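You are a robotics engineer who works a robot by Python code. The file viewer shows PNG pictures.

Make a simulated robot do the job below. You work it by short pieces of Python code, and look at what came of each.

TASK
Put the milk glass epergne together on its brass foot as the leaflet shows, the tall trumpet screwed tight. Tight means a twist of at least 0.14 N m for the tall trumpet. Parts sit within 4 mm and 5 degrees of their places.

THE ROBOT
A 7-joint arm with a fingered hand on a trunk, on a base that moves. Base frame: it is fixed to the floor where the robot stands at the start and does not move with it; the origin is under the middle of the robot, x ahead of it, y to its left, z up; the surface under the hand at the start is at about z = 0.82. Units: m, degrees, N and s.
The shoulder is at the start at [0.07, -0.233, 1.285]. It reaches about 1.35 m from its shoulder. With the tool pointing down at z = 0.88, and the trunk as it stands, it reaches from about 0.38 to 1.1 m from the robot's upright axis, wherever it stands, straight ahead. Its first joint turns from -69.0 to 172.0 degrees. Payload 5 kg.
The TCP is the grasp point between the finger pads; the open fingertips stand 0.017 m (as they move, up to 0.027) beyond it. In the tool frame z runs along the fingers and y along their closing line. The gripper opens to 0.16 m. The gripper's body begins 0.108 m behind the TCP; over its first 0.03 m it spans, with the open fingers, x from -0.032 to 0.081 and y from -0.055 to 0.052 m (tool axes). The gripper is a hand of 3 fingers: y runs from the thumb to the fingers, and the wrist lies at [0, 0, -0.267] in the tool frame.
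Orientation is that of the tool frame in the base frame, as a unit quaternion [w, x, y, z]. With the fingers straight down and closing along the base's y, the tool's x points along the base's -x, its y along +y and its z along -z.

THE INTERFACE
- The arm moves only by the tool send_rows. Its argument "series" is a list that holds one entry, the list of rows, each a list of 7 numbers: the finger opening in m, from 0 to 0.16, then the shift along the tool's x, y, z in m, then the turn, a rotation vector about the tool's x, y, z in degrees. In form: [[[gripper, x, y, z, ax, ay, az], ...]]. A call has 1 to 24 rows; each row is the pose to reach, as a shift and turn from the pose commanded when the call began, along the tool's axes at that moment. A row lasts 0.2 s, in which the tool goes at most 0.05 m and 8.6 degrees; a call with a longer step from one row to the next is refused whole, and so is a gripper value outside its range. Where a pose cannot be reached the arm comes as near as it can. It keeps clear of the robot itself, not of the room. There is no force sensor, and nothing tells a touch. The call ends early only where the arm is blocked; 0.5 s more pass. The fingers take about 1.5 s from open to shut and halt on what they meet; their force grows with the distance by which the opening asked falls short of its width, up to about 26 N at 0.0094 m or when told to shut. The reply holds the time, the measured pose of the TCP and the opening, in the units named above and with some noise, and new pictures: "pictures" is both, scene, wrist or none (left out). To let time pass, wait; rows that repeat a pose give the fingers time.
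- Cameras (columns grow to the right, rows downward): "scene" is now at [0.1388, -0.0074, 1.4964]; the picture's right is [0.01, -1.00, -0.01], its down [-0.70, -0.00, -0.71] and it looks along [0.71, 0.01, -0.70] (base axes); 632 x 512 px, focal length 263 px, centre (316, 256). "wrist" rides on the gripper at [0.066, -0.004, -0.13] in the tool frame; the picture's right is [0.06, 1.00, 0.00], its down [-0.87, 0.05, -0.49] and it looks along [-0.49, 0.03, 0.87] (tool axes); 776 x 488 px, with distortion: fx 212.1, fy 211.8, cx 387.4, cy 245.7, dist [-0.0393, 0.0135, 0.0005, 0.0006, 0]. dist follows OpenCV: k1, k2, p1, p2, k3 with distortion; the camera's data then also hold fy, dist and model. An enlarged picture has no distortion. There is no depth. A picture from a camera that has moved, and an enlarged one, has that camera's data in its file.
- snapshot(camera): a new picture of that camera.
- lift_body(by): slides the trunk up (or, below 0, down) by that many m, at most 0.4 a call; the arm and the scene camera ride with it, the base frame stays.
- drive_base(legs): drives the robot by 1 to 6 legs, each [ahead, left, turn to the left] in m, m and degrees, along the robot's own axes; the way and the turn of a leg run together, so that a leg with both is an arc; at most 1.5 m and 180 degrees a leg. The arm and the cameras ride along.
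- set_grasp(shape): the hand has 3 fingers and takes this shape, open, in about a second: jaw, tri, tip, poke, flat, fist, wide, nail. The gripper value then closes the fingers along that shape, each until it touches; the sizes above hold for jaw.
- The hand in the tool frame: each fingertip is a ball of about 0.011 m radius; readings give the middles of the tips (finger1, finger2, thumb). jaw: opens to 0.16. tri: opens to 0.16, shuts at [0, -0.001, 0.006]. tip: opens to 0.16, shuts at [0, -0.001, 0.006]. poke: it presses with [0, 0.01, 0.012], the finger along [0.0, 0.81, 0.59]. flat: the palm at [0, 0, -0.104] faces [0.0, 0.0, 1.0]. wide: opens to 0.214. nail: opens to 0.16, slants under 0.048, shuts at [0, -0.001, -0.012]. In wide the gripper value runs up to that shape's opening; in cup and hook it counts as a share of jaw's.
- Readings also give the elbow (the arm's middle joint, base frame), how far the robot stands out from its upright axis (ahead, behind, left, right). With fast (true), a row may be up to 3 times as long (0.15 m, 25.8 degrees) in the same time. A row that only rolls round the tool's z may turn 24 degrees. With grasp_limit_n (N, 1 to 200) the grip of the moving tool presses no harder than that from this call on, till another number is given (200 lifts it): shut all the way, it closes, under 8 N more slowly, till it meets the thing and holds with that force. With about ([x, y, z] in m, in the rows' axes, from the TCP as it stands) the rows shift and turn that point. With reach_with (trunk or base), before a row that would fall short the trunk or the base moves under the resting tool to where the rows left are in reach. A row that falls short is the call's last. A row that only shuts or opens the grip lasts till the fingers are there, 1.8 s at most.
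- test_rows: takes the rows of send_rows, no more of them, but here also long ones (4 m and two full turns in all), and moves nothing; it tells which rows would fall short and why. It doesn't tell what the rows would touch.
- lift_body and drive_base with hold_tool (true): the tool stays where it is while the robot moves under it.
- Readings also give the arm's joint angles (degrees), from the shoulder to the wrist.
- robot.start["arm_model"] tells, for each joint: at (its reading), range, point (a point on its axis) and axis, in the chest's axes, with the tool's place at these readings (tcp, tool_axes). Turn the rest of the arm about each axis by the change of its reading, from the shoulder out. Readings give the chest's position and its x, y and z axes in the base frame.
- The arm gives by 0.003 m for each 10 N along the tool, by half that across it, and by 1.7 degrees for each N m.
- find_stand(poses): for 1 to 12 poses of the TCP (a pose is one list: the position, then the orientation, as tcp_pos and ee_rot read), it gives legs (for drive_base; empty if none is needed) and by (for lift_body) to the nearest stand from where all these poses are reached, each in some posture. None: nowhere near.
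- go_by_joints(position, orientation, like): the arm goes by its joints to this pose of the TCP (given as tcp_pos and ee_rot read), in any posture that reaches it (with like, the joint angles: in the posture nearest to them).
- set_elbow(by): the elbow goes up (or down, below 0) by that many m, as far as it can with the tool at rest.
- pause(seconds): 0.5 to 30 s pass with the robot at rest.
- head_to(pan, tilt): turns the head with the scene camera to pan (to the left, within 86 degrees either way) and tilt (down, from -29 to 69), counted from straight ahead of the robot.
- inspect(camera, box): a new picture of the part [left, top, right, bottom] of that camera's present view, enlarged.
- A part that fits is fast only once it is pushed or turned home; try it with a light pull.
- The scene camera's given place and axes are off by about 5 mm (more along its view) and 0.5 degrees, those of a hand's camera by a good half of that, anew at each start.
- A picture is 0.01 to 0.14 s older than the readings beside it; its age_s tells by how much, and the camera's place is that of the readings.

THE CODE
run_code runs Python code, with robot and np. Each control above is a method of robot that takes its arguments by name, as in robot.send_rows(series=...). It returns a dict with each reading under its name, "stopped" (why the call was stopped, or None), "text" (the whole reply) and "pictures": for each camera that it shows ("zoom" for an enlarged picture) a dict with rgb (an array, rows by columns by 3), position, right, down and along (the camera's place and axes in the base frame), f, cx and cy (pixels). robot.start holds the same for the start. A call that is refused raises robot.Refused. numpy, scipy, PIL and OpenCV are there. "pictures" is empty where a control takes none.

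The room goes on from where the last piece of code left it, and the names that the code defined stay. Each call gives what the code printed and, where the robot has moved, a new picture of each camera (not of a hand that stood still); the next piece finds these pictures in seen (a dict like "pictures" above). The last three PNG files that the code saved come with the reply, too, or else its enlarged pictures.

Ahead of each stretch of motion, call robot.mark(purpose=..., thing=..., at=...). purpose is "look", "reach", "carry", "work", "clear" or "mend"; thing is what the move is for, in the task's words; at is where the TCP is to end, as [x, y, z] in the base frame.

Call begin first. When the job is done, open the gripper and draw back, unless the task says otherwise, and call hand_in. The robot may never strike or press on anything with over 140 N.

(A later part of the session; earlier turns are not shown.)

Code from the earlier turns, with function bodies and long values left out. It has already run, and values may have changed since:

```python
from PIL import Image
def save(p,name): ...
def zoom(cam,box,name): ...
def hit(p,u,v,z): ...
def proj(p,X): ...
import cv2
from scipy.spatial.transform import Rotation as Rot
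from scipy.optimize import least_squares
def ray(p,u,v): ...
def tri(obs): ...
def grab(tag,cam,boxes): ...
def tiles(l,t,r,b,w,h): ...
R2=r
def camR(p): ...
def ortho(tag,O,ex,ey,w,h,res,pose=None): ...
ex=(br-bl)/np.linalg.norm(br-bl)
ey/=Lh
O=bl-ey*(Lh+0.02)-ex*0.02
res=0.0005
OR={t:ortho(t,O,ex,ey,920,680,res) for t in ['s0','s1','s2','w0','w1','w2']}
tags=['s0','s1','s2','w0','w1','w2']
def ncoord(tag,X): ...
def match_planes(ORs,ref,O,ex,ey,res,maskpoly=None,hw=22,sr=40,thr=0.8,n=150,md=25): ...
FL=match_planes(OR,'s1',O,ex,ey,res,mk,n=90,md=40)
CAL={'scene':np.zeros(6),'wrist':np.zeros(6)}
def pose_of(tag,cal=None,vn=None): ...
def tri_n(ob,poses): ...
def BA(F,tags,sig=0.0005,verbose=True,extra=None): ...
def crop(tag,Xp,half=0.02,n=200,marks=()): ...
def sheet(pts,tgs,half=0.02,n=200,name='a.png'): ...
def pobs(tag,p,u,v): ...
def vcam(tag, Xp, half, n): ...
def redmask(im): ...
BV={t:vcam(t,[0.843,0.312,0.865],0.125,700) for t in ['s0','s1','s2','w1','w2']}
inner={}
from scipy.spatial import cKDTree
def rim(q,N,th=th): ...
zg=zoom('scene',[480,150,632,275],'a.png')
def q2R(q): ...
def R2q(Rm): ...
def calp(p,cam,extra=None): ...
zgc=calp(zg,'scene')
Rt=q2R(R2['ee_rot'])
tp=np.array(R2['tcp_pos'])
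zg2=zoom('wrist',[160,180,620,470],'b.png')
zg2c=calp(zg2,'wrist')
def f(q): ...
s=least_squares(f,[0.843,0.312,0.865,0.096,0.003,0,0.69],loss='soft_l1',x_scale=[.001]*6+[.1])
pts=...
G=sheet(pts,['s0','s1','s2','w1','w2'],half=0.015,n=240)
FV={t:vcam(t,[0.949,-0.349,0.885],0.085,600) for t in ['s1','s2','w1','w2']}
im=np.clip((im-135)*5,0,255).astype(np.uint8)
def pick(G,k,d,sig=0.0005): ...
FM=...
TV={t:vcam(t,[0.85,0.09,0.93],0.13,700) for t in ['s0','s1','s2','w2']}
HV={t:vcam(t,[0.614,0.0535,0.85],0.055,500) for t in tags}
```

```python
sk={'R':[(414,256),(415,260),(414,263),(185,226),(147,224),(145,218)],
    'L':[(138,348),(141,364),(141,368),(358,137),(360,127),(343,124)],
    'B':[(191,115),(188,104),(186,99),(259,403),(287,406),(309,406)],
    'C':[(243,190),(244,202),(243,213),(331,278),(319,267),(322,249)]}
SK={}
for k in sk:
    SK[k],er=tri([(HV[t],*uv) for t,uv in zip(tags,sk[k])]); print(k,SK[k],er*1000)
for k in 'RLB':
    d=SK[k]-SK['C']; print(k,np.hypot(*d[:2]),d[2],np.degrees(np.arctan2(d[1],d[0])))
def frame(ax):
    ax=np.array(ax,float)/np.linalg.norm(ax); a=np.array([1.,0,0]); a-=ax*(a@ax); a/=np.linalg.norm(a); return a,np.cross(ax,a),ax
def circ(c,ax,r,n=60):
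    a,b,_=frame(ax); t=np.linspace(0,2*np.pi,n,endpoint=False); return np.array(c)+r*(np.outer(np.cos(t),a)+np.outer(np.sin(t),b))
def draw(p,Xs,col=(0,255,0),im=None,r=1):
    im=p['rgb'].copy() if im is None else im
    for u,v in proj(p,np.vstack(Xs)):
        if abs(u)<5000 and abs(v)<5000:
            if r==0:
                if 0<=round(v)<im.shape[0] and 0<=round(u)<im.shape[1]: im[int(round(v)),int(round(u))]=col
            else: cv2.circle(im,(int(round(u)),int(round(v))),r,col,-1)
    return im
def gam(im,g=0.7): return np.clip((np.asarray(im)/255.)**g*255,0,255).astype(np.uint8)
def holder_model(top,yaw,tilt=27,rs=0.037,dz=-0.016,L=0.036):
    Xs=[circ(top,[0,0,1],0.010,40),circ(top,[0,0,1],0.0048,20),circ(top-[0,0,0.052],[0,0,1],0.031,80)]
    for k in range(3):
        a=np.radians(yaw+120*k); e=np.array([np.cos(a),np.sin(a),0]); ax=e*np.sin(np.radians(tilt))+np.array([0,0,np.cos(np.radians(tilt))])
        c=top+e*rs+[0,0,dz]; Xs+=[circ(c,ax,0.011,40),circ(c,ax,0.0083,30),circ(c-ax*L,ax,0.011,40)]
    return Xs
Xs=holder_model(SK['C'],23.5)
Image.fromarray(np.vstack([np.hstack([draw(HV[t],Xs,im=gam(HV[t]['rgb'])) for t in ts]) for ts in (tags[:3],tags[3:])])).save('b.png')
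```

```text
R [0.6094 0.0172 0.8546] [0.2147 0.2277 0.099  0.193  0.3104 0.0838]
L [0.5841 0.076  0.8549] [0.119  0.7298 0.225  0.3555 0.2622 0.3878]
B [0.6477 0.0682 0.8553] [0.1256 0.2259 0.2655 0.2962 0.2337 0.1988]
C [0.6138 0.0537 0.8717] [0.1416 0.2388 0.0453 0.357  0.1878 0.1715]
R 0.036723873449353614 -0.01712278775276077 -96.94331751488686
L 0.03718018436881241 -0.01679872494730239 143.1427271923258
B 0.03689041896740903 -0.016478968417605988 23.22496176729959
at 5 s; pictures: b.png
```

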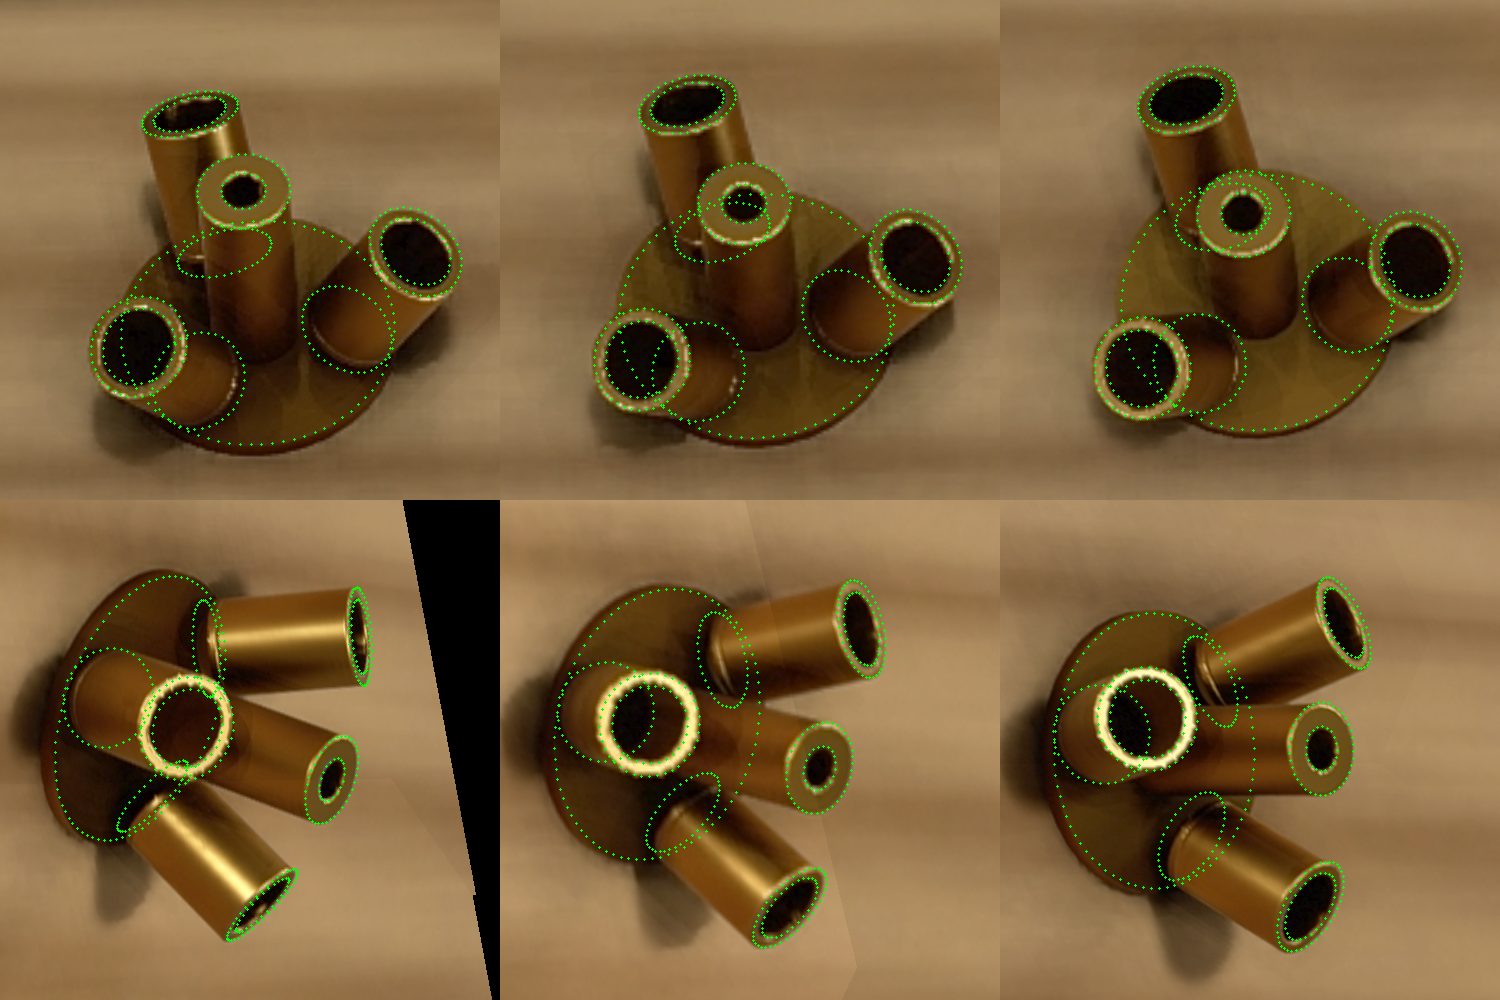

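```python
ini={'FL':[(252,382),(257,420),(256,436),(534,232)],'FR':[(516,366),(517,404),(516,420),(364,228)],
     'BL':[(263,160),(257,146),(254,142),(424,563)],'T':[(522,133),(522,118),(521,112),(262,590)]}
tv=['s0','s1','s2','w2']
TR={}
for k in ini:
    X0,er=tri([(TV[t],*uv) for t,uv in zip(tv,ini[k])]); TR[k]=X0; print(k,X0,er*1000)
base={'FL':[(281,637),(286,627),(288,620)],'FR':[(522,626),(524,615),(525,606)],'BL':[(286,335),(224,424)]}
print('FLb',tri([(TV[t],*uv) for t,uv in zip(tv,base['FL'])]))
print('FRb',tri([(TV[t],*uv) for t,uv in zip(tv,base['FR'])]+[(TV['w2'],138,106)]))
print('BLb',tri([(TV['s2'],286,335),(TV['w2'],224,424)]))
print('rack corner',tri([(TV['s0'],612,571),(TV['s1'],611,553),(TV['s2'],612,542)]),tri([(TV['s2'],345,281),(TV['s1'],343,308),(TV['w2'],156,474)]))
print('T rack',tri([(TV['s2'],596,273),(TV['s1'],596,302)]))
def trim(q,N=6,th=np.linspace(0,2*np.pi,600,endpoint=False)):
    w=np.cos(N*th-q[6]); r=q[3]+q[5]*w
    return np.c_[q[0]+r*np.cos(th),q[1]+r*np.sin(th),q[2]+q[4]*w]
from scipy.ndimage import distance_transform_edt, map_coordinates
TQ={}
for k in TR:
    V={t:vcam(t,TR[k],0.055,400) for t in (tv if k!='T' else tv[:3])}
    cont={}
    for t in V:
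        m=cv2.morphologyEx(redmask(V[t]['rgb']),cv2.MORPH_CLOSE,np.ones((7,7),np.uint8))
        cs,_=cv2.findContours(m,cv2.RETR_EXTERNAL,cv2.CHAIN_APPROX_NONE)
        c=max(cs,key=lambda c:cv2.pointPolygonTest(c,(200,200),True)); cont[t]=c[::4,0].astype(float)
    bs=None
    for ph in (0,2,4):
        def f(q): return np.concatenate([cKDTree(proj(V[t],trim(q))).query(cont[t])[0]-5 for t in V])
        s=least_squares(f,[*TR[k],0.03 if k!='T' else 0.038,0.003,0.002,ph],loss='cauchy',f_scale=1.5,x_scale=[.001]*6+[.1])
        if bs is None or s.cost<bs.cost: bs=s
    TQ[k]=bs.x; print(k,bs.x,bs.cost)
ims=[draw(TV[t],[trim(TQ[k])[::5] for k in TQ]) for t in tv]
Image.fromarray(np.vstack([np.hstack(ims[:2]),np.hstack(ims[2:])])).save('a.png')
```

```text
FL [0.7831 0.1155 0.9696] [0.5292 0.4609 0.5205 0.5363]
FR [0.7908 0.0257 0.9699] [0.1357 0.5418 0.169  0.3011]
BL [0.918  0.1271 0.9697] [0.4014 0.3374 0.3503 0.8337]
T [0.9202 0.0271 0.9814] [1.7805 0.4666 1.0634 1.1682]
FLb (array([0.7832, 0.1159, 0.8467]), array([0.0002, 0.0003, 0.0004]))
FRb (array([0.7918, 0.0263, 0.8457]), array([0.0003, 0.0007, 0.0007, 0.0016]))
BLb (array([0.9173, 0.127 , 0.8498]), array([0.0006, 0.0006]))
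rack corner (array([ 0.8186, -0.0068,  0.8486]), array([0.    , 0.0002, 0.0002])) (array([0.9451, 0.1041, 0.8472]), array([0.0014, 0.0011, 0.0024]))
T rack (array([0.9576, 0.0001, 0.8389]), array([0.0001, 0.0001]))
FL [ 0.7833  0.116   0.9705  0.0309 -0.0023  0.0015  3.7585] 1605.5107105908662
FR [ 0.7909  0.0261  0.9709  0.0307  0.0026 -0.0017  0.235 ] 547.7272182825325
BL [ 0.9181  0.1275  0.971   0.0306  0.0027 -0.0016  0.2224] 1671.6307593325216
T [  0.9275   0.0276   0.9774   0.0397  -0.0025   0.0023 -21.308 ] 474.8336925862756
at 5 s; pictures: a.png
```

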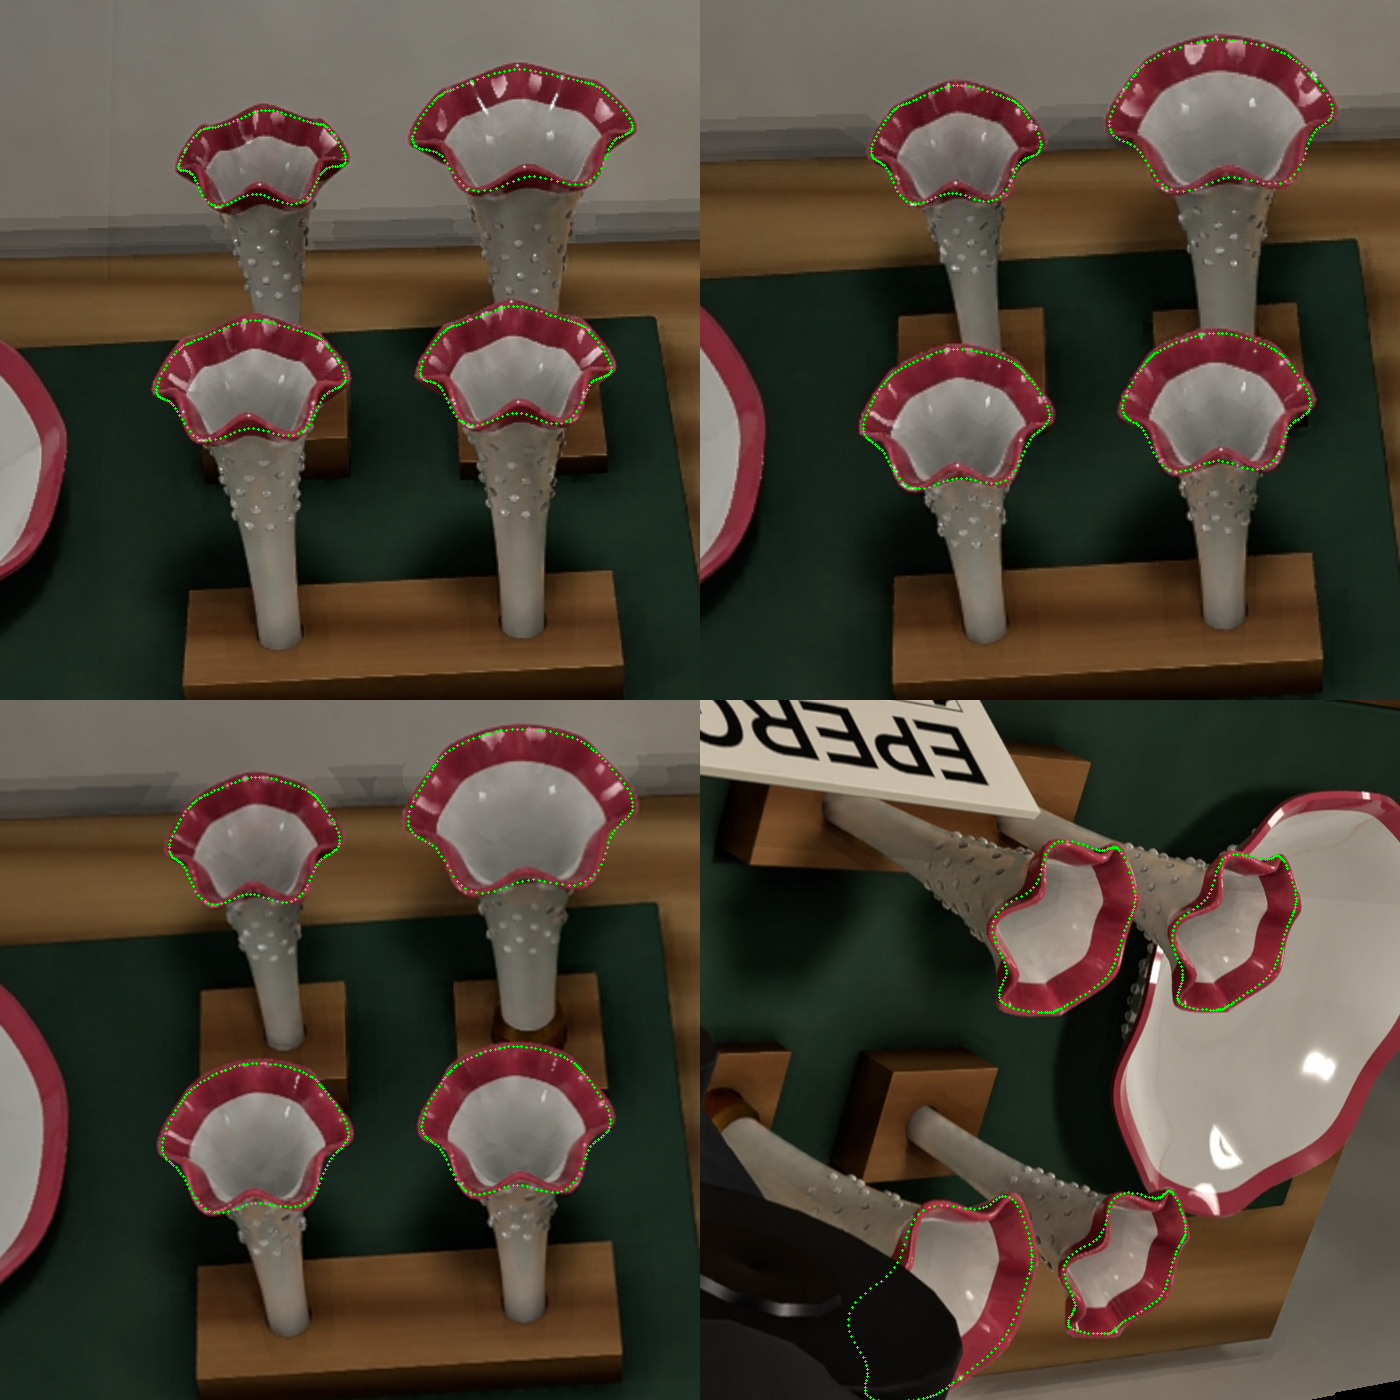

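```python
from scipy.spatial.transform import Slerp
from scipy.interpolate import CubicSpline, PchipInterpolator
X,e,I,T=BA(FL+FM,tags)
AM=robot.start['arm_model']
def fk(j,rd):
    C=np.array(rd['chest position']); A=np.array(rd['chest axes']).T
    Rm=np.eye(3); t=np.zeros(3); ptsj=[]
    for k in range(7):
        pk=np.array(AM['point'][k]); ptsj.append(C+A@(Rm@pk+t))
        Rk=Rot.from_rotvec(np.array(AM['axis'][k])/np.linalg.norm(AM['axis'][k])*np.radians(j[k]-AM['at'][k])).as_matrix()
        t=Rm@(pk-Rk@pk)+t; Rm=Rm@Rk
    return C+A@(Rm@np.array(AM['tcp'])+t), A@Rm@np.array(AM['tool_axes']).T, np.array(ptsj)
LO,HI=np.array(AM['range']).T
def ik(p,Rm,j0,rd,w=0.0003):
    def f(j):
        pp,RR,_=fk(j,rd); return np.r_[(pp-p)*10,Rot.from_matrix(RR@Rm.T).as_rotvec()*3,w*(j-j0)]
    s=least_squares(f,np.clip(j0,LO+.01,HI-.01),bounds=(LO,HI)); return s.x,np.linalg.norm(s.fun[:6])
def Rzy(z,y):
    z=np.array(z,float); z/=np.linalg.norm(z); y=np.array(y,float); y-=z*(y@z); y/=np.linalg.norm(y); return np.c_[np.cross(y,z),y,z]
def az(a): a=np.radians(a); return np.array([np.cos(a),np.sin(a),0])
UP=np.array([0,0,1.])
def Rdown(ya): return Rzy(-UP,az(ya))
def Rbowl(a,beta,thumb_up=True):
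    b=np.radians(beta); z=-az(a)*np.cos(b)-UP*np.sin(b); return Rzy(z,-UP if thumb_up else UP)
LAST=R2; CMD=[np.array(R2['tcp_pos']),q2R(R2['ee_rot'])]; GRIP=0.16
def torows(poses):
    p0,R0=CMD
    return [[float(g),*map(float,R0.T@(p-p0)),*map(float,np.degrees(Rot.from_matrix(R0.T@Rm).as_rotvec()))] for p,Rm,g in poses]
def path(wps,v=0.045,w=8.0,ease=(True,True),n=None):
    # smooth path from the commanded pose through waypoints (p,R,grip)
    W=[(CMD[0],CMD[1],GRIP)]+list(wps)
    d=[max(np.linalg.norm(b[0]-a[0])/v,np.degrees(Rot.from_matrix(a[1].T@b[1]).magnitude())/w,1e-3) for a,b in zip(W,W[1:])]
    s=np.r_[0,np.cumsum(d)]; P=PchipInterpolator(s,np.array([a[0] for a in W])); Sl=Slerp(s,Rot.from_matrix([a[1] for a in W]))
    ss=np.linspace(0,s[-1],600); pp=P(ss); RR=Sl(ss)
    c=np.r_[0,np.cumsum(np.maximum(np.linalg.norm(np.diff(pp,axis=0),axis=1)/v,np.degrees((RR[:-1].inv()*RR[1:]).magnitude())/w))]
    N=n or max(1,int(np.ceil(c[-1]+0.9*sum(ease))))
    wt=np.ones(N)
    if N>=4:
        if ease[0]: wt[0]=0.4; wt[1]=0.8
        if ease[1]: wt[-1]=0.35; wt[-2]=min(wt[-2],0.75)
    si=np.interp(np.cumsum(wt)/wt.sum()*c[-1],c,ss); si[-1]=s[-1]
    return [(P(x),Sl(min(x,s[-1])).as_matrix(),float(np.interp(x,s,[a[2] for a in W]))) for x in si]
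def simulate(poses,j0=None,show=True):
    j=np.array(LAST['joint angles'] if j0 is None else j0,float)
    for i,(p,Rm,g) in enumerate(poses):
        j,er=ik(p,Rm,j,LAST)
        if show and (i%3==0 or i==len(poses)-1): print(i,p.round(3),j.round(0),round(er,3),'elb',fk(j,LAST)[2][3].round(2),'wr',fk(j,LAST)[2][5].round(2))
    return j
LOG=[]
def send(poses,sync=0.0,**kw):
    global LAST,GRIP
    for i in range(0,len(poses),24):
        ch=poses[i:i+24]; r=robot.send_rows(series=[torows(ch)],**kw); LAST=r
        CMD[0],CMD[1],GRIP=np.array(ch[-1][0]),np.array(ch[-1][1]),ch[-1][2]
        dp=np.array(r['tcp_pos'])-CMD[0]; dr=Rot.from_matrix(q2R(r['ee_rot'])@CMD[1].T).as_rotvec()
        LOG.append((CMD[0].copy(),CMD[1].copy(),r))
        print('t',r['t'],'tcp',r['tcp_pos'],'dev mm',(dp*1000).round(1),'deg',np.degrees(dr).round(2),'w',r['width'],'j',r['joint angles'],'stopped',r['stopped'])
        if r['stopped']: print(r['text']); return r
        if sync: CMD[0]=CMD[0]+sync*dp; CMD[1]=Rot.from_rotvec(sync*dr).as_matrix()@CMD[1]
    return r
BOWL=np.array([0.843,0.3125,0.832]); ROD=np.array([0.9493,-0.3486,0.960])
for tu in (True,False):
    Rg=Rbowl(185,34,tu); pg=BOWL+az(185)*0.091+[0,0,0.028]
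    ps=path([(np.array([0.70,0.0,1.17]),Slerp([0,1],Rot.from_matrix([CMD[1],Rg]))(0.6).as_matrix(),0.08),(pg-Rg[:,2]*0.07,Rg,0.03)])
    print(tu,len(ps)); j=simulate(ps)
    print(robot.test_rows(series=[torows(ps[:24])])['text'])
    Rp=Rbowl(272,34,tu); pp=ROD+az(272)*0.091+[0,0,0.03]
    seq=[(pg+(pp-pg)*s+UP*0.2*np.sin(np.pi*s)**0.5,Rbowl(185+87*s,34,tu),0) for s in np.linspace(0,1,13)[:-1]]+[(pp,Rp,0),(pp-UP*0.075,Rp,0)]
    simulate(seq,j)
```

```text
scene [-0.5598  1.7693  6.5657] [-0.5478  0.0681 -0.0109] sd [2.5578 2.4595 3.1338] [0.1292 0.1697 0.1412]
wrist [-0.2095  0.3487 -1.8295] [-0.154   0.2382  0.1094] sd [2.1901 2.1899 2.6939] [0.1251 0.1555 0.1516]
s0 [-0.08  0.24  0.16] [-0.025 -0.005  0.011] med err mrad 0.06505738356679372
s1 [-0.08  0.1  -0.27] [-0.006  0.002 -0.002] med err mrad 0.058443061294929266
s2 [ 0.14 -0.28  0.2 ] [ 0.009  0.006 -0.01 ] med err mrad 0.07701433158821493
w0 [-0.28  0.04 -0.39] [-0.07  -0.01   0.005] med err mrad 0.0753633960045485
w1 [-0.02 -0.26  0.56] [-0.012 -0.014  0.047] med err mrad 0.13209708090977537
w2 [ 0.29  0.24 -0.27] [ 0.066  0.048 -0.04 ] med err mrad 0.09384246414018663
True 23
0 [ 0.723 -0.506  1.308] [-24. 125.  18. 119. -65.  21.  45.] 0.0 elb [ 0.35 -0.69  1.81] wr [ 0.72 -0.5   1.57]
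3 [ 0.716 -0.381  1.295] [-30. 134.  27. 131. -59.  11.  55.] 0.0 elb [ 0.42 -0.63  1.85] wr [ 0.68 -0.36  1.56]
6 [ 0.709 -0.25   1.265] [-41. 147.  40. 139. -59.  -2.  66.] 0.0 elb [ 0.53 -0.52  1.87] wr [ 0.64 -0.21  1.52]
9 [ 0.704 -0.123  1.222] [-66. 147.  68. 141. -80. -15.  66.] 0.419 elb [ 0.64 -0.51  1.71] wr [ 0.6  -0.13  1.48]
12 [0.7  0.   1.17] [-66. 147.  61. 141. -62. -29.  43.] 1.363 elb [ 0.64 -0.51  1.71] wr [ 0.59 -0.12  1.43]
15 [0.697 0.113 1.098] [-66. 147.  48. 141. -34. -41.  10.] 2.25 elb [ 0.64 -0.52  1.7 ] wr [ 0.59 -0.13  1.38]
18 [0.695 0.211 1.006] [-66. 147.  41. 139. -15. -41. -17.] 3.226 elb [ 0.64 -0.52  1.7 ] wr [ 0.59 -0.13  1.36]
21 [0.695 0.29  0.912] [-66. 147.  38. 138.  -7. -36. -36.] 4.222 elb [ 0.64 -0.52  1.7 ] wr [ 0.6  -0.14  1.34]
22 [0.695 0.3   0.899] [-66. 147.  37. 138.  -7. -36. -38.] 4.354 elb [ 0.64 -0.52  1.7 ] wr [ 0.6  -0.14  1.34]
would fall short: row 9, 10, 11, 12, 13, 14, 15, 16, 17, 18, 19, 20, 21, 22, 23 (row 9: joint 1, 2, 5 at its end (1 is at the shoulder); short by 0.013 m and 2.0 degrees; another posture of the arm reaches the last pose; with reach_with the robot looks for a place from which the rows are in reach)
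fingertips at the last pose, as now bent (base frame): [[0.653, 0.282, 0.82], [0.65, 0.312, 0.82], [0.751, 0.305, 0.972]]
0 [0.752 0.305 0.86 ] [-66. 147.  36. 134.  -6. -33. -39.] 4.603 elb [ 0.64 -0.52  1.7 ] wr [ 0.64 -0.15  1.33]
3 [0.802 0.119 1.061] [-66. 147.  37. 132.  -2. -37. -56.] 1.788 elb [ 0.64 -0.52  1.7 ] wr [ 0.65 -0.14  1.34]
6 [ 0.852 -0.067  1.125] [-66. 147.  20. 124.  24. -25. -83.] 0.008 elb [ 0.64 -0.53  1.69] wr [ 0.71 -0.23  1.28]
9 [ 0.902 -0.254  1.126] [-62. 138.   9. 103.  30.  21. -93.] 0.0 elb [ 0.58 -0.61  1.69] wr [ 0.83 -0.46  1.27]
12 [ 0.952 -0.44   0.99 ] [ -66.  136.    5.   85.   25.   44. -110.] 1.077 elb [ 0.58 -0.62  1.66] wr [ 0.88 -0.62  1.25]
13 [ 0.952 -0.44   0.915] [ -66.  137.    3.   89.   21.   37. -114.] 1.573 elb [ 0.58 -0.62  1.66] wr [ 0.86 -0.61  1.23]
False 23
0 [ 0.723 -0.506  1.308] [-24. 124.  18. 119. -65.  22.  48.] 0.0 elb [ 0.35 -0.69  1.81] wr [ 0.72 -0.51  1.57]
3 [ 0.716 -0.381  1.295] [-28. 124.  26. 129. -57.  16.  73.] 0.0 elb [ 0.37 -0.69  1.8 ] wr [ 0.68 -0.41  1.56]
6 [ 0.709 -0.25   1.265] [-38. 130.  34. 138. -46.   1. 100.] 0.0 elb [ 0.44 -0.65  1.81] wr [ 0.64 -0.3   1.52]
9 [ 0.704 -0.123  1.222] [-50. 145.  41. 143. -40. -20. 127.] 0.0 elb [ 0.56 -0.54  1.81] wr [ 0.6  -0.18  1.46]
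12 [0.7  0.   1.17] [-66. 147.  53. 142. -42. -37. 140.] 0.522 elb [ 0.64 -0.52  1.7 ] wr [ 0.58 -0.12  1.4 ]
15 [0.697 0.113 1.098] [-66. 147.  44. 140. -19. -41. 133.] 1.68 elb [ 0.64 -0.52  1.7 ] wr [ 0.58 -0.13  1.37]
18 [0.695 0.211 1.006] [-66. 147.  40. 139. -10. -38. 136.] 2.972 elb [ 0.64 -0.52  1.7 ] wr [ 0.59 -0.13  1.35]
21 [0.695 0.29  0.912] [-66. 147.  38. 138.  -7. -36. 141.] 4.197 elb [ 0.64 -0.52  1.7 ] wr [ 0.6  -0.14  1.34]
22 [0.695 0.3   0.899] [-66. 147.  37. 138.  -7. -36. 142.] 4.354 elb [ 0.64 -0.52  1.7 ] wr [ 0.6  -0.14  1.34]
would fall short: row 12, 13, 14, 15, 16, 17, 18, 19, 20, 21, 22, 23 (row 12: joint 1, 2, 4 at its end (1 is at the shoulder); short by 0.023 m and 3.0 degrees; another posture of the arm reaches the last pose; with reach_with the robot looks for a place from which the rows are in reach)
fingertips at the last pose, as now bent (base frame): [[0.751, 0.32, 0.969], [0.753, 0.291, 0.969], [0.649, 0.296, 0.819]]
0 [0.752 0.305 0.86 ] [-66. 147.  36. 134.  -6. -33. 141.] 4.603 elb [ 0.64 -0.52  1.7 ] wr [ 0.64 -0.15  1.33]
3 [0.802 0.119 1.061] [-66. 147.  37. 132.  -2. -37. 124.] 1.788 elb [ 0.64 -0.52  1.7 ] wr [ 0.65 -0.14  1.34]
6 [ 0.852 -0.067  1.125] [-66. 147.  20. 124.  24. -25.  97.] 0.008 elb [ 0.64 -0.53  1.69] wr [ 0.71 -0.23  1.28]
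9 [ 0.902 -0.254  1.126] [-62. 138.   9. 103.  30.  21.  87.] 0.0 elb [ 0.58 -0.61  1.69] wr [ 0.83 -0.46  1.27]
12 [ 0.952 -0.44   0.99 ] [-66. 136.   5.  85.  25.  44.  70.] 1.077 elb [ 0.58 -0.62  1.66] wr [ 0.88 -0.62  1.25]
13 [ 0.952 -0.44   0.915] [-66. 137.   3.  89.  21.  37.  66.] 1.572 elb [ 0.58 -0.62  1.66] wr [ 0.86 -0.61  1.23]
at 5 s; pictures: scene, wrist
```

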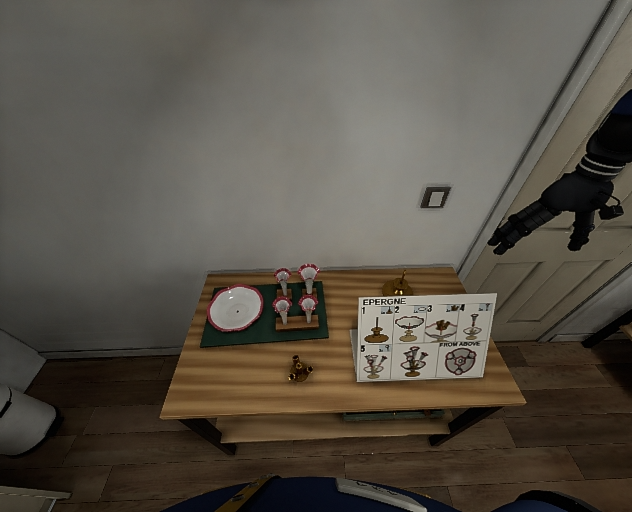

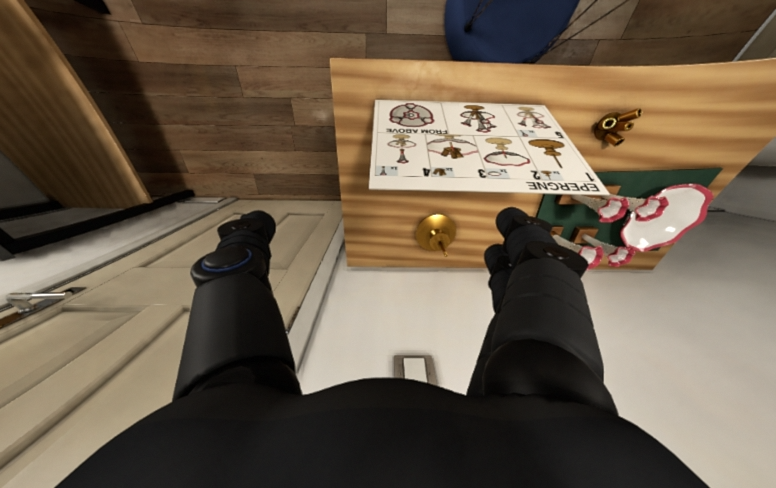

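```python
rng=np.random.default_rng(0)
def sols(p,Rm,rd=None,n=30):
    rd=rd or LAST; out=[]
    for i in range(n):
        j0=rng.uniform(LO,HI); j,er=ik(p,Rm,j0,rd,w=1e-5)
        if er<0.003: out.append(j)
    out.sort(key=lambda j:fk(j,rd)[2][3][2]); return out
def showsols(name,p,Rm,rd=None):
    rd=rd or LAST; o=sols(p,Rm,rd); print(name,len(o))
    for j in o[::max(1,len(o)//6)]: print('   ',j.round(0),'elb',fk(j,rd)[2][3].round(2),'margin',np.minimum(j-LO,HI-j).min().round(0))
pg=BOWL+az(185)*0.091+[0,0,0.028]
showsols('bowl tu',pg,Rbowl(185,34,True))
showsols('foot tu',ROD+az(272)*0.091+[0,0,-0.045],Rbowl(272,34,True))
showsols('foot tu hi',ROD+az(272)*0.091+[0,0,0.08],Rbowl(272,34,True))
showsols('holder',np.array([0.614,0.054,0.867]),Rdown(263))
showsols('holder foot',np.array([0.949,-0.349,0.94]),Rdown(263))
showsols('tall',np.array([0.926,0.0275,0.975]),Rdown(242))
showsols('tall foot',np.array([0.949,-0.349,1.1]),Rdown(242))
```

```text
bowl tu 15
    [  6. -10. -65.  86.  65. -38. 172.] elb [ 0.26 -0.1   0.98] margin 0.0
    [  24.   -4.  -89.   84.   78.  -58. -172.] elb [ 0.42 -0.16  1.02] margin 0.0
    [  24.   -4.  -89.   84.   78.  -58. -172.] elb [ 0.42 -0.16  1.02] margin 0.0
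    [-11. -23. -43.  88.  48. -22. 155.] elb [0.12 0.01 1.02] margin 0.0
    [  57.   -2. -117.   91.    3.  -89.  -69.] elb [ 0.65 -0.18  1.21] margin 21.0
    [  57.   -2. -114.   91.  -16.  -89.  -53.] elb [ 0.65 -0.18  1.21] margin 21.0
    [  58.   -8. -110.   86.  -67.  -87.   -6.] elb [ 0.65 -0.12  1.22] margin 15.0
    [  71.  -23. -132.   83.  -81.  -66.   32.] elb [0.66 0.01 1.34] margin 0.0
foot tu 14
    [ 66.  36. -95.  25. -82.  63. 158.] elb [ 0.62 -0.54  1.33] margin 2.0
    [ 67.  41. -97.  37. -69.  63. 172.] elb [ 0.6  -0.58  1.35] margin 0.0
    [ 67.  41. -97.  37. -69.  63. 172.] elb [ 0.6  -0.58  1.35] margin 0.0
    [ 67.  41. -97.  37. -69.  63. 172.] elb [ 0.6  -0.58  1.35] margin 0.0
    [  72.   46. -112.   49.  -40.   67. -162.] elb [ 0.58 -0.62  1.38] margin 10.0
    [  79.   44. -142.   52.   26.   68. -109.] elb [ 0.59 -0.61  1.42] margin 5.0
    [  78.   47. -133.   54.    5.   68. -126.] elb [ 0.58 -0.62  1.42] margin 14.0
foot tu hi 9
    [  76.   52.  -98.   57.  -63.   59. -172.] elb [ 0.55 -0.66  1.43] margin 0.0
    [  76.   52.  -98.   57.  -63.   59. -172.] elb [ 0.55 -0.66  1.43] margin 0.0
    [  86.   53. -121.   64.  -32.   65. -149.] elb [ 0.55 -0.67  1.48] margin 23.0
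    [  87.   53. -121.   65.  -31.   65. -148.] elb [ 0.55 -0.67  1.48] margin 24.0
    [  89.   53. -128.   66.  -22.   66. -141.] elb [ 0.55 -0.67  1.5 ] margin 19.0
    [  90.   53. -131.   66.  -16.   66. -137.] elb [ 0.55 -0.66  1.5 ] margin 16.0
    [  93.   52. -137.   67.   -5.   67. -129.] elb [ 0.56 -0.66  1.51] margin 10.0
    [  94.   50. -145.   67.    9.   67. -118.] elb [ 0.56 -0.65  1.52] margin 2.0
    [  95.   50. -147.   66.   14.   66. -115.] elb [ 0.57 -0.65  1.53] margin 0.0
holder 13
    [   0.    3.  -37.  115.    7. -113.  128.] elb [ 0.22 -0.24  0.96] margin 2.0
    [  -5.   -7.  -25.  115.  -20. -114.  140.] elb [ 0.17 -0.15  0.97] margin 1.0
    [   9.   11.  -51.  114.   33. -115.  117.] elb [ 0.3  -0.31  0.98] margin 0.0
    [   9.   11.  -51.  114.   33. -115.  117.] elb [ 0.3  -0.31  0.98] margin 0.0
    [   9.   11.  -51.  114.   33. -115.  117.] elb [ 0.3  -0.31  0.98] margin 0.0
    [  -7.  -12.  -19.  114.  -33. -115.  145.] elb [ 0.16 -0.11  0.98] margin 0.0
    [ 100.   -8. -147.  114.  -32.  -11.  -63.] elb [ 0.74 -0.14  1.59] margin 0.0
holder foot 18
    [  25.    5.    5.   87.    6. -113.   84.] elb [ 0.46 -0.29  1.04] margin 2.0
    [  27.   -1.   18.   87.  -23. -114.  103.] elb [ 0.48 -0.23  1.04] margin 1.0
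    [  26.   11.   -6.   86.   31. -115.   69.] elb [ 0.47 -0.34  1.05] margin 0.0
    [  28.   -3.   21.   86.  -31. -115.  108.] elb [ 0.48 -0.22  1.05] margin 0.0
    [  65.   42.  -75.   78.  -84.  -17. -140.] elb [ 0.6  -0.58  1.35] margin 0.0
    [  79.   42.  -99.   80.  -72.   -5. -135.] elb [ 0.62 -0.58  1.43] margin 12.0
tall 4
    [ 75.  15. -89.  78. -84. -13. -90.] elb [ 0.72 -0.34  1.39] margin 0.0
    [  86.   13. -107.   80.  -71.   -1.  -85.] elb [ 0.74 -0.33  1.47] margin 13.0
    [  94.   10. -123.   83.  -58.    8.  -78.] elb [ 0.75 -0.3   1.55] margin 24.0
    [ 102.    4. -138.   85.  -44.   16.  -70.] elb [ 0.74 -0.25  1.62] margin 9.0
tall foot 9
    [  89.   45.  -97.   87.  -82.    0. -110.] elb [ 0.61 -0.6   1.52] margin 2.0
    [  93.   44. -103.   88.  -79.    3. -109.] elb [ 0.61 -0.6   1.54] margin 5.0
    [ 104.   41. -123.   90.  -67.   11. -104.] elb [ 0.62 -0.58  1.62] margin 17.0
    [105. -23. 123.  91.  62.  13. -39.] elb [ 0.71 -0.04  1.64] margin 0.0
    [105. -23. 123.  91.  62.  13. -39.] elb [ 0.71 -0.04  1.64] margin 0.0
    [-64. 147.  35.  92. -49.  20. -96.] elb [ 0.64 -0.52  1.71] margin 0.0
    [-64. 147.  35.  92. -49.  20. -96.] elb [ 0.64 -0.52  1.71] margin 0.0
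    [-64. 147.  35.  92. -49.  20. -96.] elb [ 0.64 -0.52  1.71] margin 0.0
    [114. -16. 140.  93.  46.  21. -47.] elb [ 0.7  -0.1   1.72] margin 7.0
at 5 s; pictures: none, as the robot has not moved
```

```python
def selfmotion(p,Rm,j0,rd=None):
    rd=rd or LAST; out=[]
    for j3 in range(-147,-70,8):
        def f(j):
            pp,RR,_=fk(j,rd); return np.r_[(pp-p)*10,Rot.from_matrix(RR@Rm.T).as_rotvec()*3,0.01*(j[2]-j3)]
        s=least_squares(f,np.clip(j0,LO+.01,HI-.01),bounds=(LO,HI))
        if np.linalg.norm(s.fun)<0.003: out.append(s.x)
    return out
def showsm(name,p,Rm,j0):
    print(name)
    o=selfmotion(np.array(p),Rm,np.array(j0,float))
    for j in o: print('   ',j.round(0),'elb',fk(j,LAST)[2][3].round(2),'margin',np.minimum(j-LO,HI-j).min().round(0))
    return o
Rg=Rbowl(185,34,True)
showsm('holder',[0.614,0.054,0.867],Rdown(263),[85,-2,-120,112,-60,-25,-80])
showsm('bowl',pg,Rg,[60,-8,-115,90,-30,-87,-40])
pa=pg-Rg[:,2]*0.06+UP*0.22
o=showsm('above',pa,Rg,[70,-8,-115,110,-30,-87,-40])
j0=np.array(LAST['joint angles'],float)
def sweep(j1):
    for s in np.linspace(0,1,11):
        p,Rm,pj=fk(j0+(j1-j0)*s,LAST); print('   ',round(s,1),'tcp',p.round(2),'z',Rm[:,2].round(2),'elb',pj[3].round(2),'wr',pj[5].round(2))
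sweep(o[len(o)//2])
```

```text
holder
    [ 100.   -8. -147.  114.  -32.  -11.  -63.] elb [ 0.74 -0.14  1.59] margin 0.0
    [  94.   -1. -139.  114.  -42.  -13.  -67.] elb [ 0.75 -0.2   1.54] margin 8.0
    [  89.    5. -131.  113.  -52.  -16.  -70.] elb [ 0.75 -0.26  1.49] margin 16.0
    [  83.   10. -123.  112.  -60.  -19.  -73.] elb [ 0.74 -0.3   1.43] margin 24.0
    [  76.   13. -115.  112.  -68.  -22.  -76.] elb [ 0.72 -0.33  1.38] margin 16.0
    [  70.   16. -107.  111.  -76.  -26.  -78.] elb [ 0.7  -0.35  1.33] margin 8.0
    [ 64.  17. -99. 110. -83. -29. -80.] elb [ 0.68 -0.36  1.28] margin 1.0
bowl
    [  53.   -5. -123.   87.   59.  -88. -119.] elb [ 0.62 -0.16  1.18] margin 18.0
    [  57.   -2. -115.   91.   -8.  -89.  -60.] elb [ 0.65 -0.18  1.21] margin 21.0
above
    [  78.   -9. -123.  112.   59. -115. -112.] elb [ 0.72 -0.11  1.39] margin 0.0
    [  72.   -4. -115.  113.   42. -112. -105.] elb [ 0.71 -0.16  1.34] margin 3.0
    [  65.   -1. -107.  114.   24. -110.  -98.] elb [ 0.69 -0.19  1.28] margin 5.0
    [  59.    1.  -99.  114.    6. -109.  -89.] elb [ 0.67 -0.2   1.23] margin 6.0
    [  52.    1.  -91.  114.  -11. -109.  -81.] elb [ 0.63 -0.21  1.18] margin 6.0
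    [  45.    0.  -83.  114.  -29. -110.  -73.] elb [ 0.59 -0.2   1.14] margin 5.0
    [  39.   -2.  -75.  113.  -46. -112.  -66.] elb [ 0.55 -0.18  1.09] margin 3.0
    0.0 tcp [ 0.72 -0.52  1.31] z [ 0. -0. -1.] elb [ 0.35 -0.69  1.81] wr [ 0.72 -0.52  1.58]
    0.1 tcp [ 0.74 -0.58  1.25] z [ 0.22  0.05 -0.97] elb [ 0.28 -0.75  1.72] wr [ 0.68 -0.6   1.51]
    0.2 tcp [ 0.76 -0.6   1.17] z [ 0.39  0.08 -0.92] elb [ 0.24 -0.79  1.61] wr [ 0.65 -0.62  1.41]
    0.3 tcp [ 0.78 -0.57  1.08] z [ 0.53  0.09 -0.84] elb [ 0.23 -0.79  1.49] wr [ 0.64 -0.6   1.31]
    0.4 tcp [ 0.82 -0.49  1.01] z [ 0.62  0.09 -0.78] elb [ 0.25 -0.77  1.37] wr [ 0.66 -0.52  1.22]
    0.5 tcp [ 0.86 -0.37  0.97] z [ 0.68  0.09 -0.73] elb [ 0.3  -0.72  1.27] wr [ 0.68 -0.39  1.16]
    0.6 tcp [ 0.88 -0.22  0.95] z [ 0.71  0.1  -0.7 ] elb [ 0.38 -0.65  1.19] wr [ 0.69 -0.24  1.14]
    0.7 tcp [ 0.88 -0.06  0.97] z [ 0.73  0.1  -0.67] elb [ 0.46 -0.55  1.15] wr [ 0.69 -0.09  1.15]
    0.8 tcp [0.85 0.09 1.02] z [ 0.75  0.11 -0.65] elb [ 0.55 -0.44  1.15] wr [0.65 0.06 1.19]
    0.9 tcp [0.79 0.22 1.07] z [ 0.78  0.1  -0.62] elb [ 0.62 -0.32  1.17] wr [0.58 0.19 1.23]
    1.0 tcp [0.7  0.3  1.11] z [ 0.83  0.07 -0.56] elb [ 0.67 -0.2   1.23] wr [0.48 0.28 1.26]
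at 5 s; pictures: none, as the robot has not moved
```

```python
cands=[]
for P_ in ([0.75,0.0,1.30],[0.75,-0.15,1.30],[0.75,0.15,1.25],[0.72,-0.3,1.3],[0.8,0.1,1.2]):
  for beta,a in ((90,185),(70,200),(55,215)):
    Rm=Rbowl(a,beta if beta<90 else 89.99,True)
    for j in selfmotion(np.array(P_),Rm,np.array([110,10,-120,110,-40,-10,-60.])):
        tr_=np.array([fk(j0+(j-j0)*s,LAST)[0] for s in np.linspace(0,1,21)])
        L=np.array(P_)-tr_[0]; t_=np.clip((tr_-tr_[0])@L/(L@L),0,1); dv=np.linalg.norm(tr_-tr_[0]-t_[:,None]*L,axis=1).max()
        cands.append((tr_[:,2].min(),dv,P_,beta,a,j.round(0),np.minimum(j-LO,HI-j).min().round(0)))
cands.sort(key=lambda c:-c[0])
for c in [c for c in cands if c[-1]>6][:16]: print(c)
```

```text
(np.float64(1.2078613245064487), np.float64(0.12866548887118856), [0.75, 0.0, 1.3], 70, 200, array([ 143.,   10., -139.,  131.,  -32.,    2.,   -2.]), np.float64(8.0))
(np.float64(1.205705287227072), np.float64(0.10565687268274068), [0.75, 0.0, 1.3], 70, 200, array([ 138.,   16., -131.,  130.,  -42.,    1.,   -4.]), np.float64(14.0))
(np.float64(1.205024378207808), np.float64(0.12613058789058887), [0.75, 0.0, 1.3], 90, 185, array([ 141.,    8., -139.,  119.,  -34.,   28.,    8.]), np.float64(8.0))
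(np.float64(1.2025226057883591), np.float64(0.10866292520559696), [0.75, 0.0, 1.3], 90, 185, array([ 135.,   13., -131.,  118.,  -45.,   26.,    5.]), np.float64(16.0))
(np.float64(1.2016704443399964), np.float64(0.164975896895976), [0.75, 0.15, 1.25], 70, 200, array([ 143.,  -11., -139.,  121.,  -22.,    3.,   11.]), np.float64(8.0))
(np.float64(1.2016015684039072), np.float64(0.11701879384558148), [0.75, -0.15, 1.3], 70, 200, array([111.,  46., -99., 135., -77.,  -4., -21.]), np.float64(7.0))
(np.float64(1.2014133176789965), np.float64(0.11557763897093053), [0.75, -0.15, 1.3], 70, 200, array([ 118.,   45., -107.,  135.,  -71.,   -3.,  -21.]), np.float64(9.0))
(np.float64(1.2011794213879945), np.float64(0.11431354564413097), [0.75, -0.15, 1.3], 70, 200, array([ 124.,   43., -115.,  135.,  -65.,   -2.,  -20.]), np.float64(9.0))
(np.float64(1.200956631560834), np.float64(0.1095559456861028), [0.75, 0.0, 1.3], 70, 200, array([ 131.,   20., -123.,  130.,  -51.,   -0.,   -5.]), np.float64(14.0))
(np.float64(1.20089965653665), np.float64(0.1131284518078596), [0.75, -0.15, 1.3], 70, 200, array([ 130.,   41., -123.,  135.,  -59.,   -2.,  -20.]), np.float64(9.0))
(np.float64(1.19942884437129), np.float64(0.11335682539790701), [0.75, -0.15, 1.3], 70, 200, array([ 135.,   38., -131.,  135.,  -52.,   -1.,  -19.]), np.float64(9.0))
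(np.float64(1.1985764278122937), np.float64(0.11366979670900522), [0.75, -0.15, 1.3], 70, 200, array([ 141.,   33., -139.,  135.,  -44.,   -1.,  -19.]), np.float64(8.0))
(np.float64(1.1975333234479826), np.float64(0.11305811356536445), [0.75, 0.0, 1.3], 90, 185, array([ 129.,   17., -123.,  118.,  -55.,   24.,    2.]), np.float64(24.0))
(np.float64(1.1971652759529645), np.float64(0.11445254196115387), [0.75, 0.0, 1.3], 70, 200, array([ 125.,   24., -115.,  130.,  -60.,   -2.,   -6.]), np.float64(14.0))
(np.float64(1.197009478888092), np.float64(0.12937331936904212), [0.72, -0.3, 1.3], 90, 185, array([ 129.,   52., -123.,  127.,  -75.,   18.,  -24.]), np.float64(9.0))
(np.float64(1.1960736015063302), np.float64(0.13688319707308919), [0.75, 0.15, 1.25], 90, 185, array([ 138.,   -9., -139.,  110.,  -23.,   30.,   20.]), np.float64(8.0))
at 5 s; pictures: none, as the robot has not moved
```

```python
Pw=np.array([0.73,0.12,1.24]); Rw=Rbowl(195,68,True)
o=selfmotion(Pw,Rw,np.array([130,0,-130,122,-35,0,0.])); 
jw=[j for j in o if abs(j[2]+131)<1][0]; print(jw); sweep(jw)
zmin=min(fk(j0+(jw-j0)*s,LAST)[0][2] for s in np.linspace(0,1,41))
if zmin>1.17:
    robot.mark(purpose='reach',thing='bowl',at=[float(v) for v in pg])
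    r=robot.go_by_joints(position=Pw.tolist(),orientation=[float(v) for v in R2q(Rw)],like=[float(v) for v in jw]); LAST=r
    print(r['text']); CMD[0]=Pw.copy(); CMD[1]=Rw.copy()
    print((np.array(r['tcp_pos'])-Pw)*1000,np.degrees(Rot.from_matrix(q2R(r['ee_rot'])@Rw.T).as_rotvec()))
```

```text
[ 135.9999   -3.1553 -131.      126.0067  -37.2214   -3.9477   14.9816]
    0.0 tcp [ 0.72 -0.52  1.31] z [ 0. -0. -1.] elb [ 0.35 -0.69  1.81] wr [ 0.72 -0.52  1.58]
    0.1 tcp [ 0.69 -0.56  1.28] z [ 0.12  0.16 -0.98] elb [ 0.25 -0.76  1.73] wr [ 0.66 -0.6   1.54]
    0.2 tcp [ 0.7  -0.52  1.23] z [ 0.22  0.35 -0.91] elb [ 0.21 -0.79  1.61] wr [ 0.64 -0.62  1.47]
    0.3 tcp [ 0.73 -0.42  1.19] z [ 0.27  0.54 -0.8 ] elb [ 0.24 -0.79  1.49] wr [ 0.66 -0.57  1.4 ]
    0.4 tcp [ 0.77 -0.27  1.19] z [ 0.25  0.69 -0.68] elb [ 0.33 -0.77  1.4 ] wr [ 0.71 -0.46  1.37]
    0.5 tcp [ 0.79 -0.11  1.23] z [ 0.15  0.79 -0.6 ] elb [ 0.45 -0.71  1.38] wr [ 0.75 -0.32  1.39]
    0.6 tcp [0.76 0.05 1.27] z [ 0.04  0.8  -0.59] elb [ 0.58 -0.63  1.42] wr [ 0.75 -0.17  1.43]
    0.7 tcp [0.71 0.16 1.29] z [-0.05  0.73 -0.68] elb [ 0.67 -0.53  1.52] wr [ 0.72 -0.04  1.47]
    0.8 tcp [0.66 0.21 1.27] z [-0.03  0.57 -0.82] elb [ 0.71 -0.41  1.65] wr [0.67 0.06 1.49]
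    0.9 tcp [0.67 0.19 1.24] z [ 0.11  0.35 -0.93] elb [ 0.68 -0.29  1.79] wr [0.64 0.1  1.49]
    1.0 tcp [0.73 0.12 1.24] z [ 0.36  0.1  -0.93] elb [ 0.59 -0.18  1.91] wr [0.63 0.09 1.49]
t: 18.3
tcp_pos: [0.7297, 0.1207, 1.241]
ee_rot: [-0.152, 0.778, -0.599, 0.114]
width: 0.1599
shape: jaw
fingertips: [[0.0149, 0.0899, 0.006], [-0.0151, 0.0904, 0.0064], [0.0002, -0.0919, 0.0049]]
joint angles: [135.2, -2.1, -129.0, 126.6, -39.8, -4.3, 15.4]
elbow: [0.6027, -0.183, 1.9064]
trunk travel left (down, up): [-0.915, 0.025]
robot x, y, heading: [0.1236, -0.0029, 0.2]
stands out: [0.713, 0.28, 0.28, 0.315]
chest position: [0.1264, -0.0027, 1.5238]
chest axes: [[1.0, -0.0005, -0.0039], [0.0006, 1.0, 0.0013], [0.0039, -0.0013, 1.0]]
head pan, tilt: [0.5, 44.5]
[-0.3  0.7  1. ] [ 0.2355  0.1643 -0.1345]
at 18 s; pictures: scene, wrist
```

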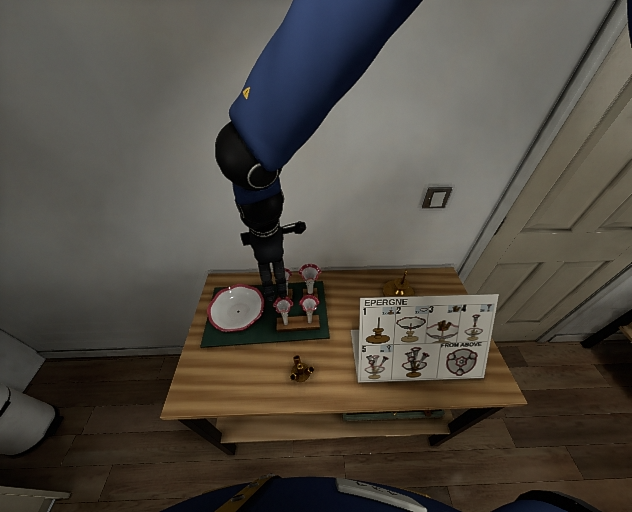

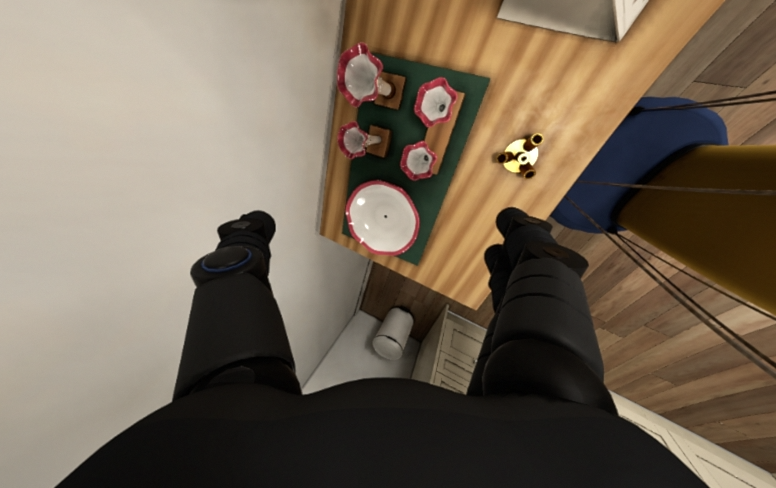

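```python
import os,glob
def add_scene(tag,region=(155,255,530,425)):
    grab(tag,'scene',tiles(*region,105,84))
def leaf_match(tag):
    # match the stored leaflet features in a new view
    o,_=ortho(tag,O,ex,ey,920,680,res)
    g=cv2.GaussianBlur(cv2.cvtColor(o,cv2.COLOR_RGB2GRAY),(0,0),1.0).astype(np.float32)
    gr=cv2.GaussianBlur(cv2.cvtColor(OR['s1'][0],cv2.COLOR_RGB2GRAY),(0,0),1.0).astype(np.float32); hw=22;sr=40;n=0
    for f in FL:
        x=int(round((f['X']-O)@ex/res)); y=int(round((f['X']-O)@ey/res))
        x0,y0=max(0,x-hw-sr),max(0,y-hw-sr)
        C=cv2.matchTemplate(g[y0:y+hw+sr+1,x0:x+hw+sr+1],gr[y-hw:y+hw+1,x-hw:x+hw+1],cv2.TM_CCOEFF_NORMED)
        j,i=np.unravel_index(C.argmax(),C.shape)
        if C[j,i]<0.85 or i in(0,C.shape[1]-1) or j in(0,C.shape[0]-1): continue
        dx=0.5*(C[j,i-1]-C[j,i+1])/(C[j,i-1]-2*C[j,i]+C[j,i+1]); dy=0.5*(C[j-1,i]-C[j+1,i])/(C[j-1,i]-2*C[j,i]+C[j+1,i])
        f['ob'][tag]=ncoord(tag,O+(x0+i+dx+hw)*res*ex+(y0+j+dy+hw)*res*ey); n+=1
    return n
add_scene('s3',(155,215,530,425)); print(leaf_match('s3'))
grab('w3','wrist',tiles(310,0,660,320,129,81))
NF={}
def vobs(tag,V,u,v):
    o,d=ray(V,u,v); c,Rm=pose_of(tag); Y=d@Rm; return Y[:2]/Y[2]
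pts={'hole':BOWL,'C':SK['C'],'R':SK['R'],'L':SK['L'],'B':SK['B'],'matFL':FM[0]['X'],'matFR':FM[1]['X'],'rod':ROD}
G=sheet(pts,['s0','s2','s3','w0','w1','w2','w3'],half=0.014,n=200)
```

```text
90
at 18 s; pictures: a.png
```

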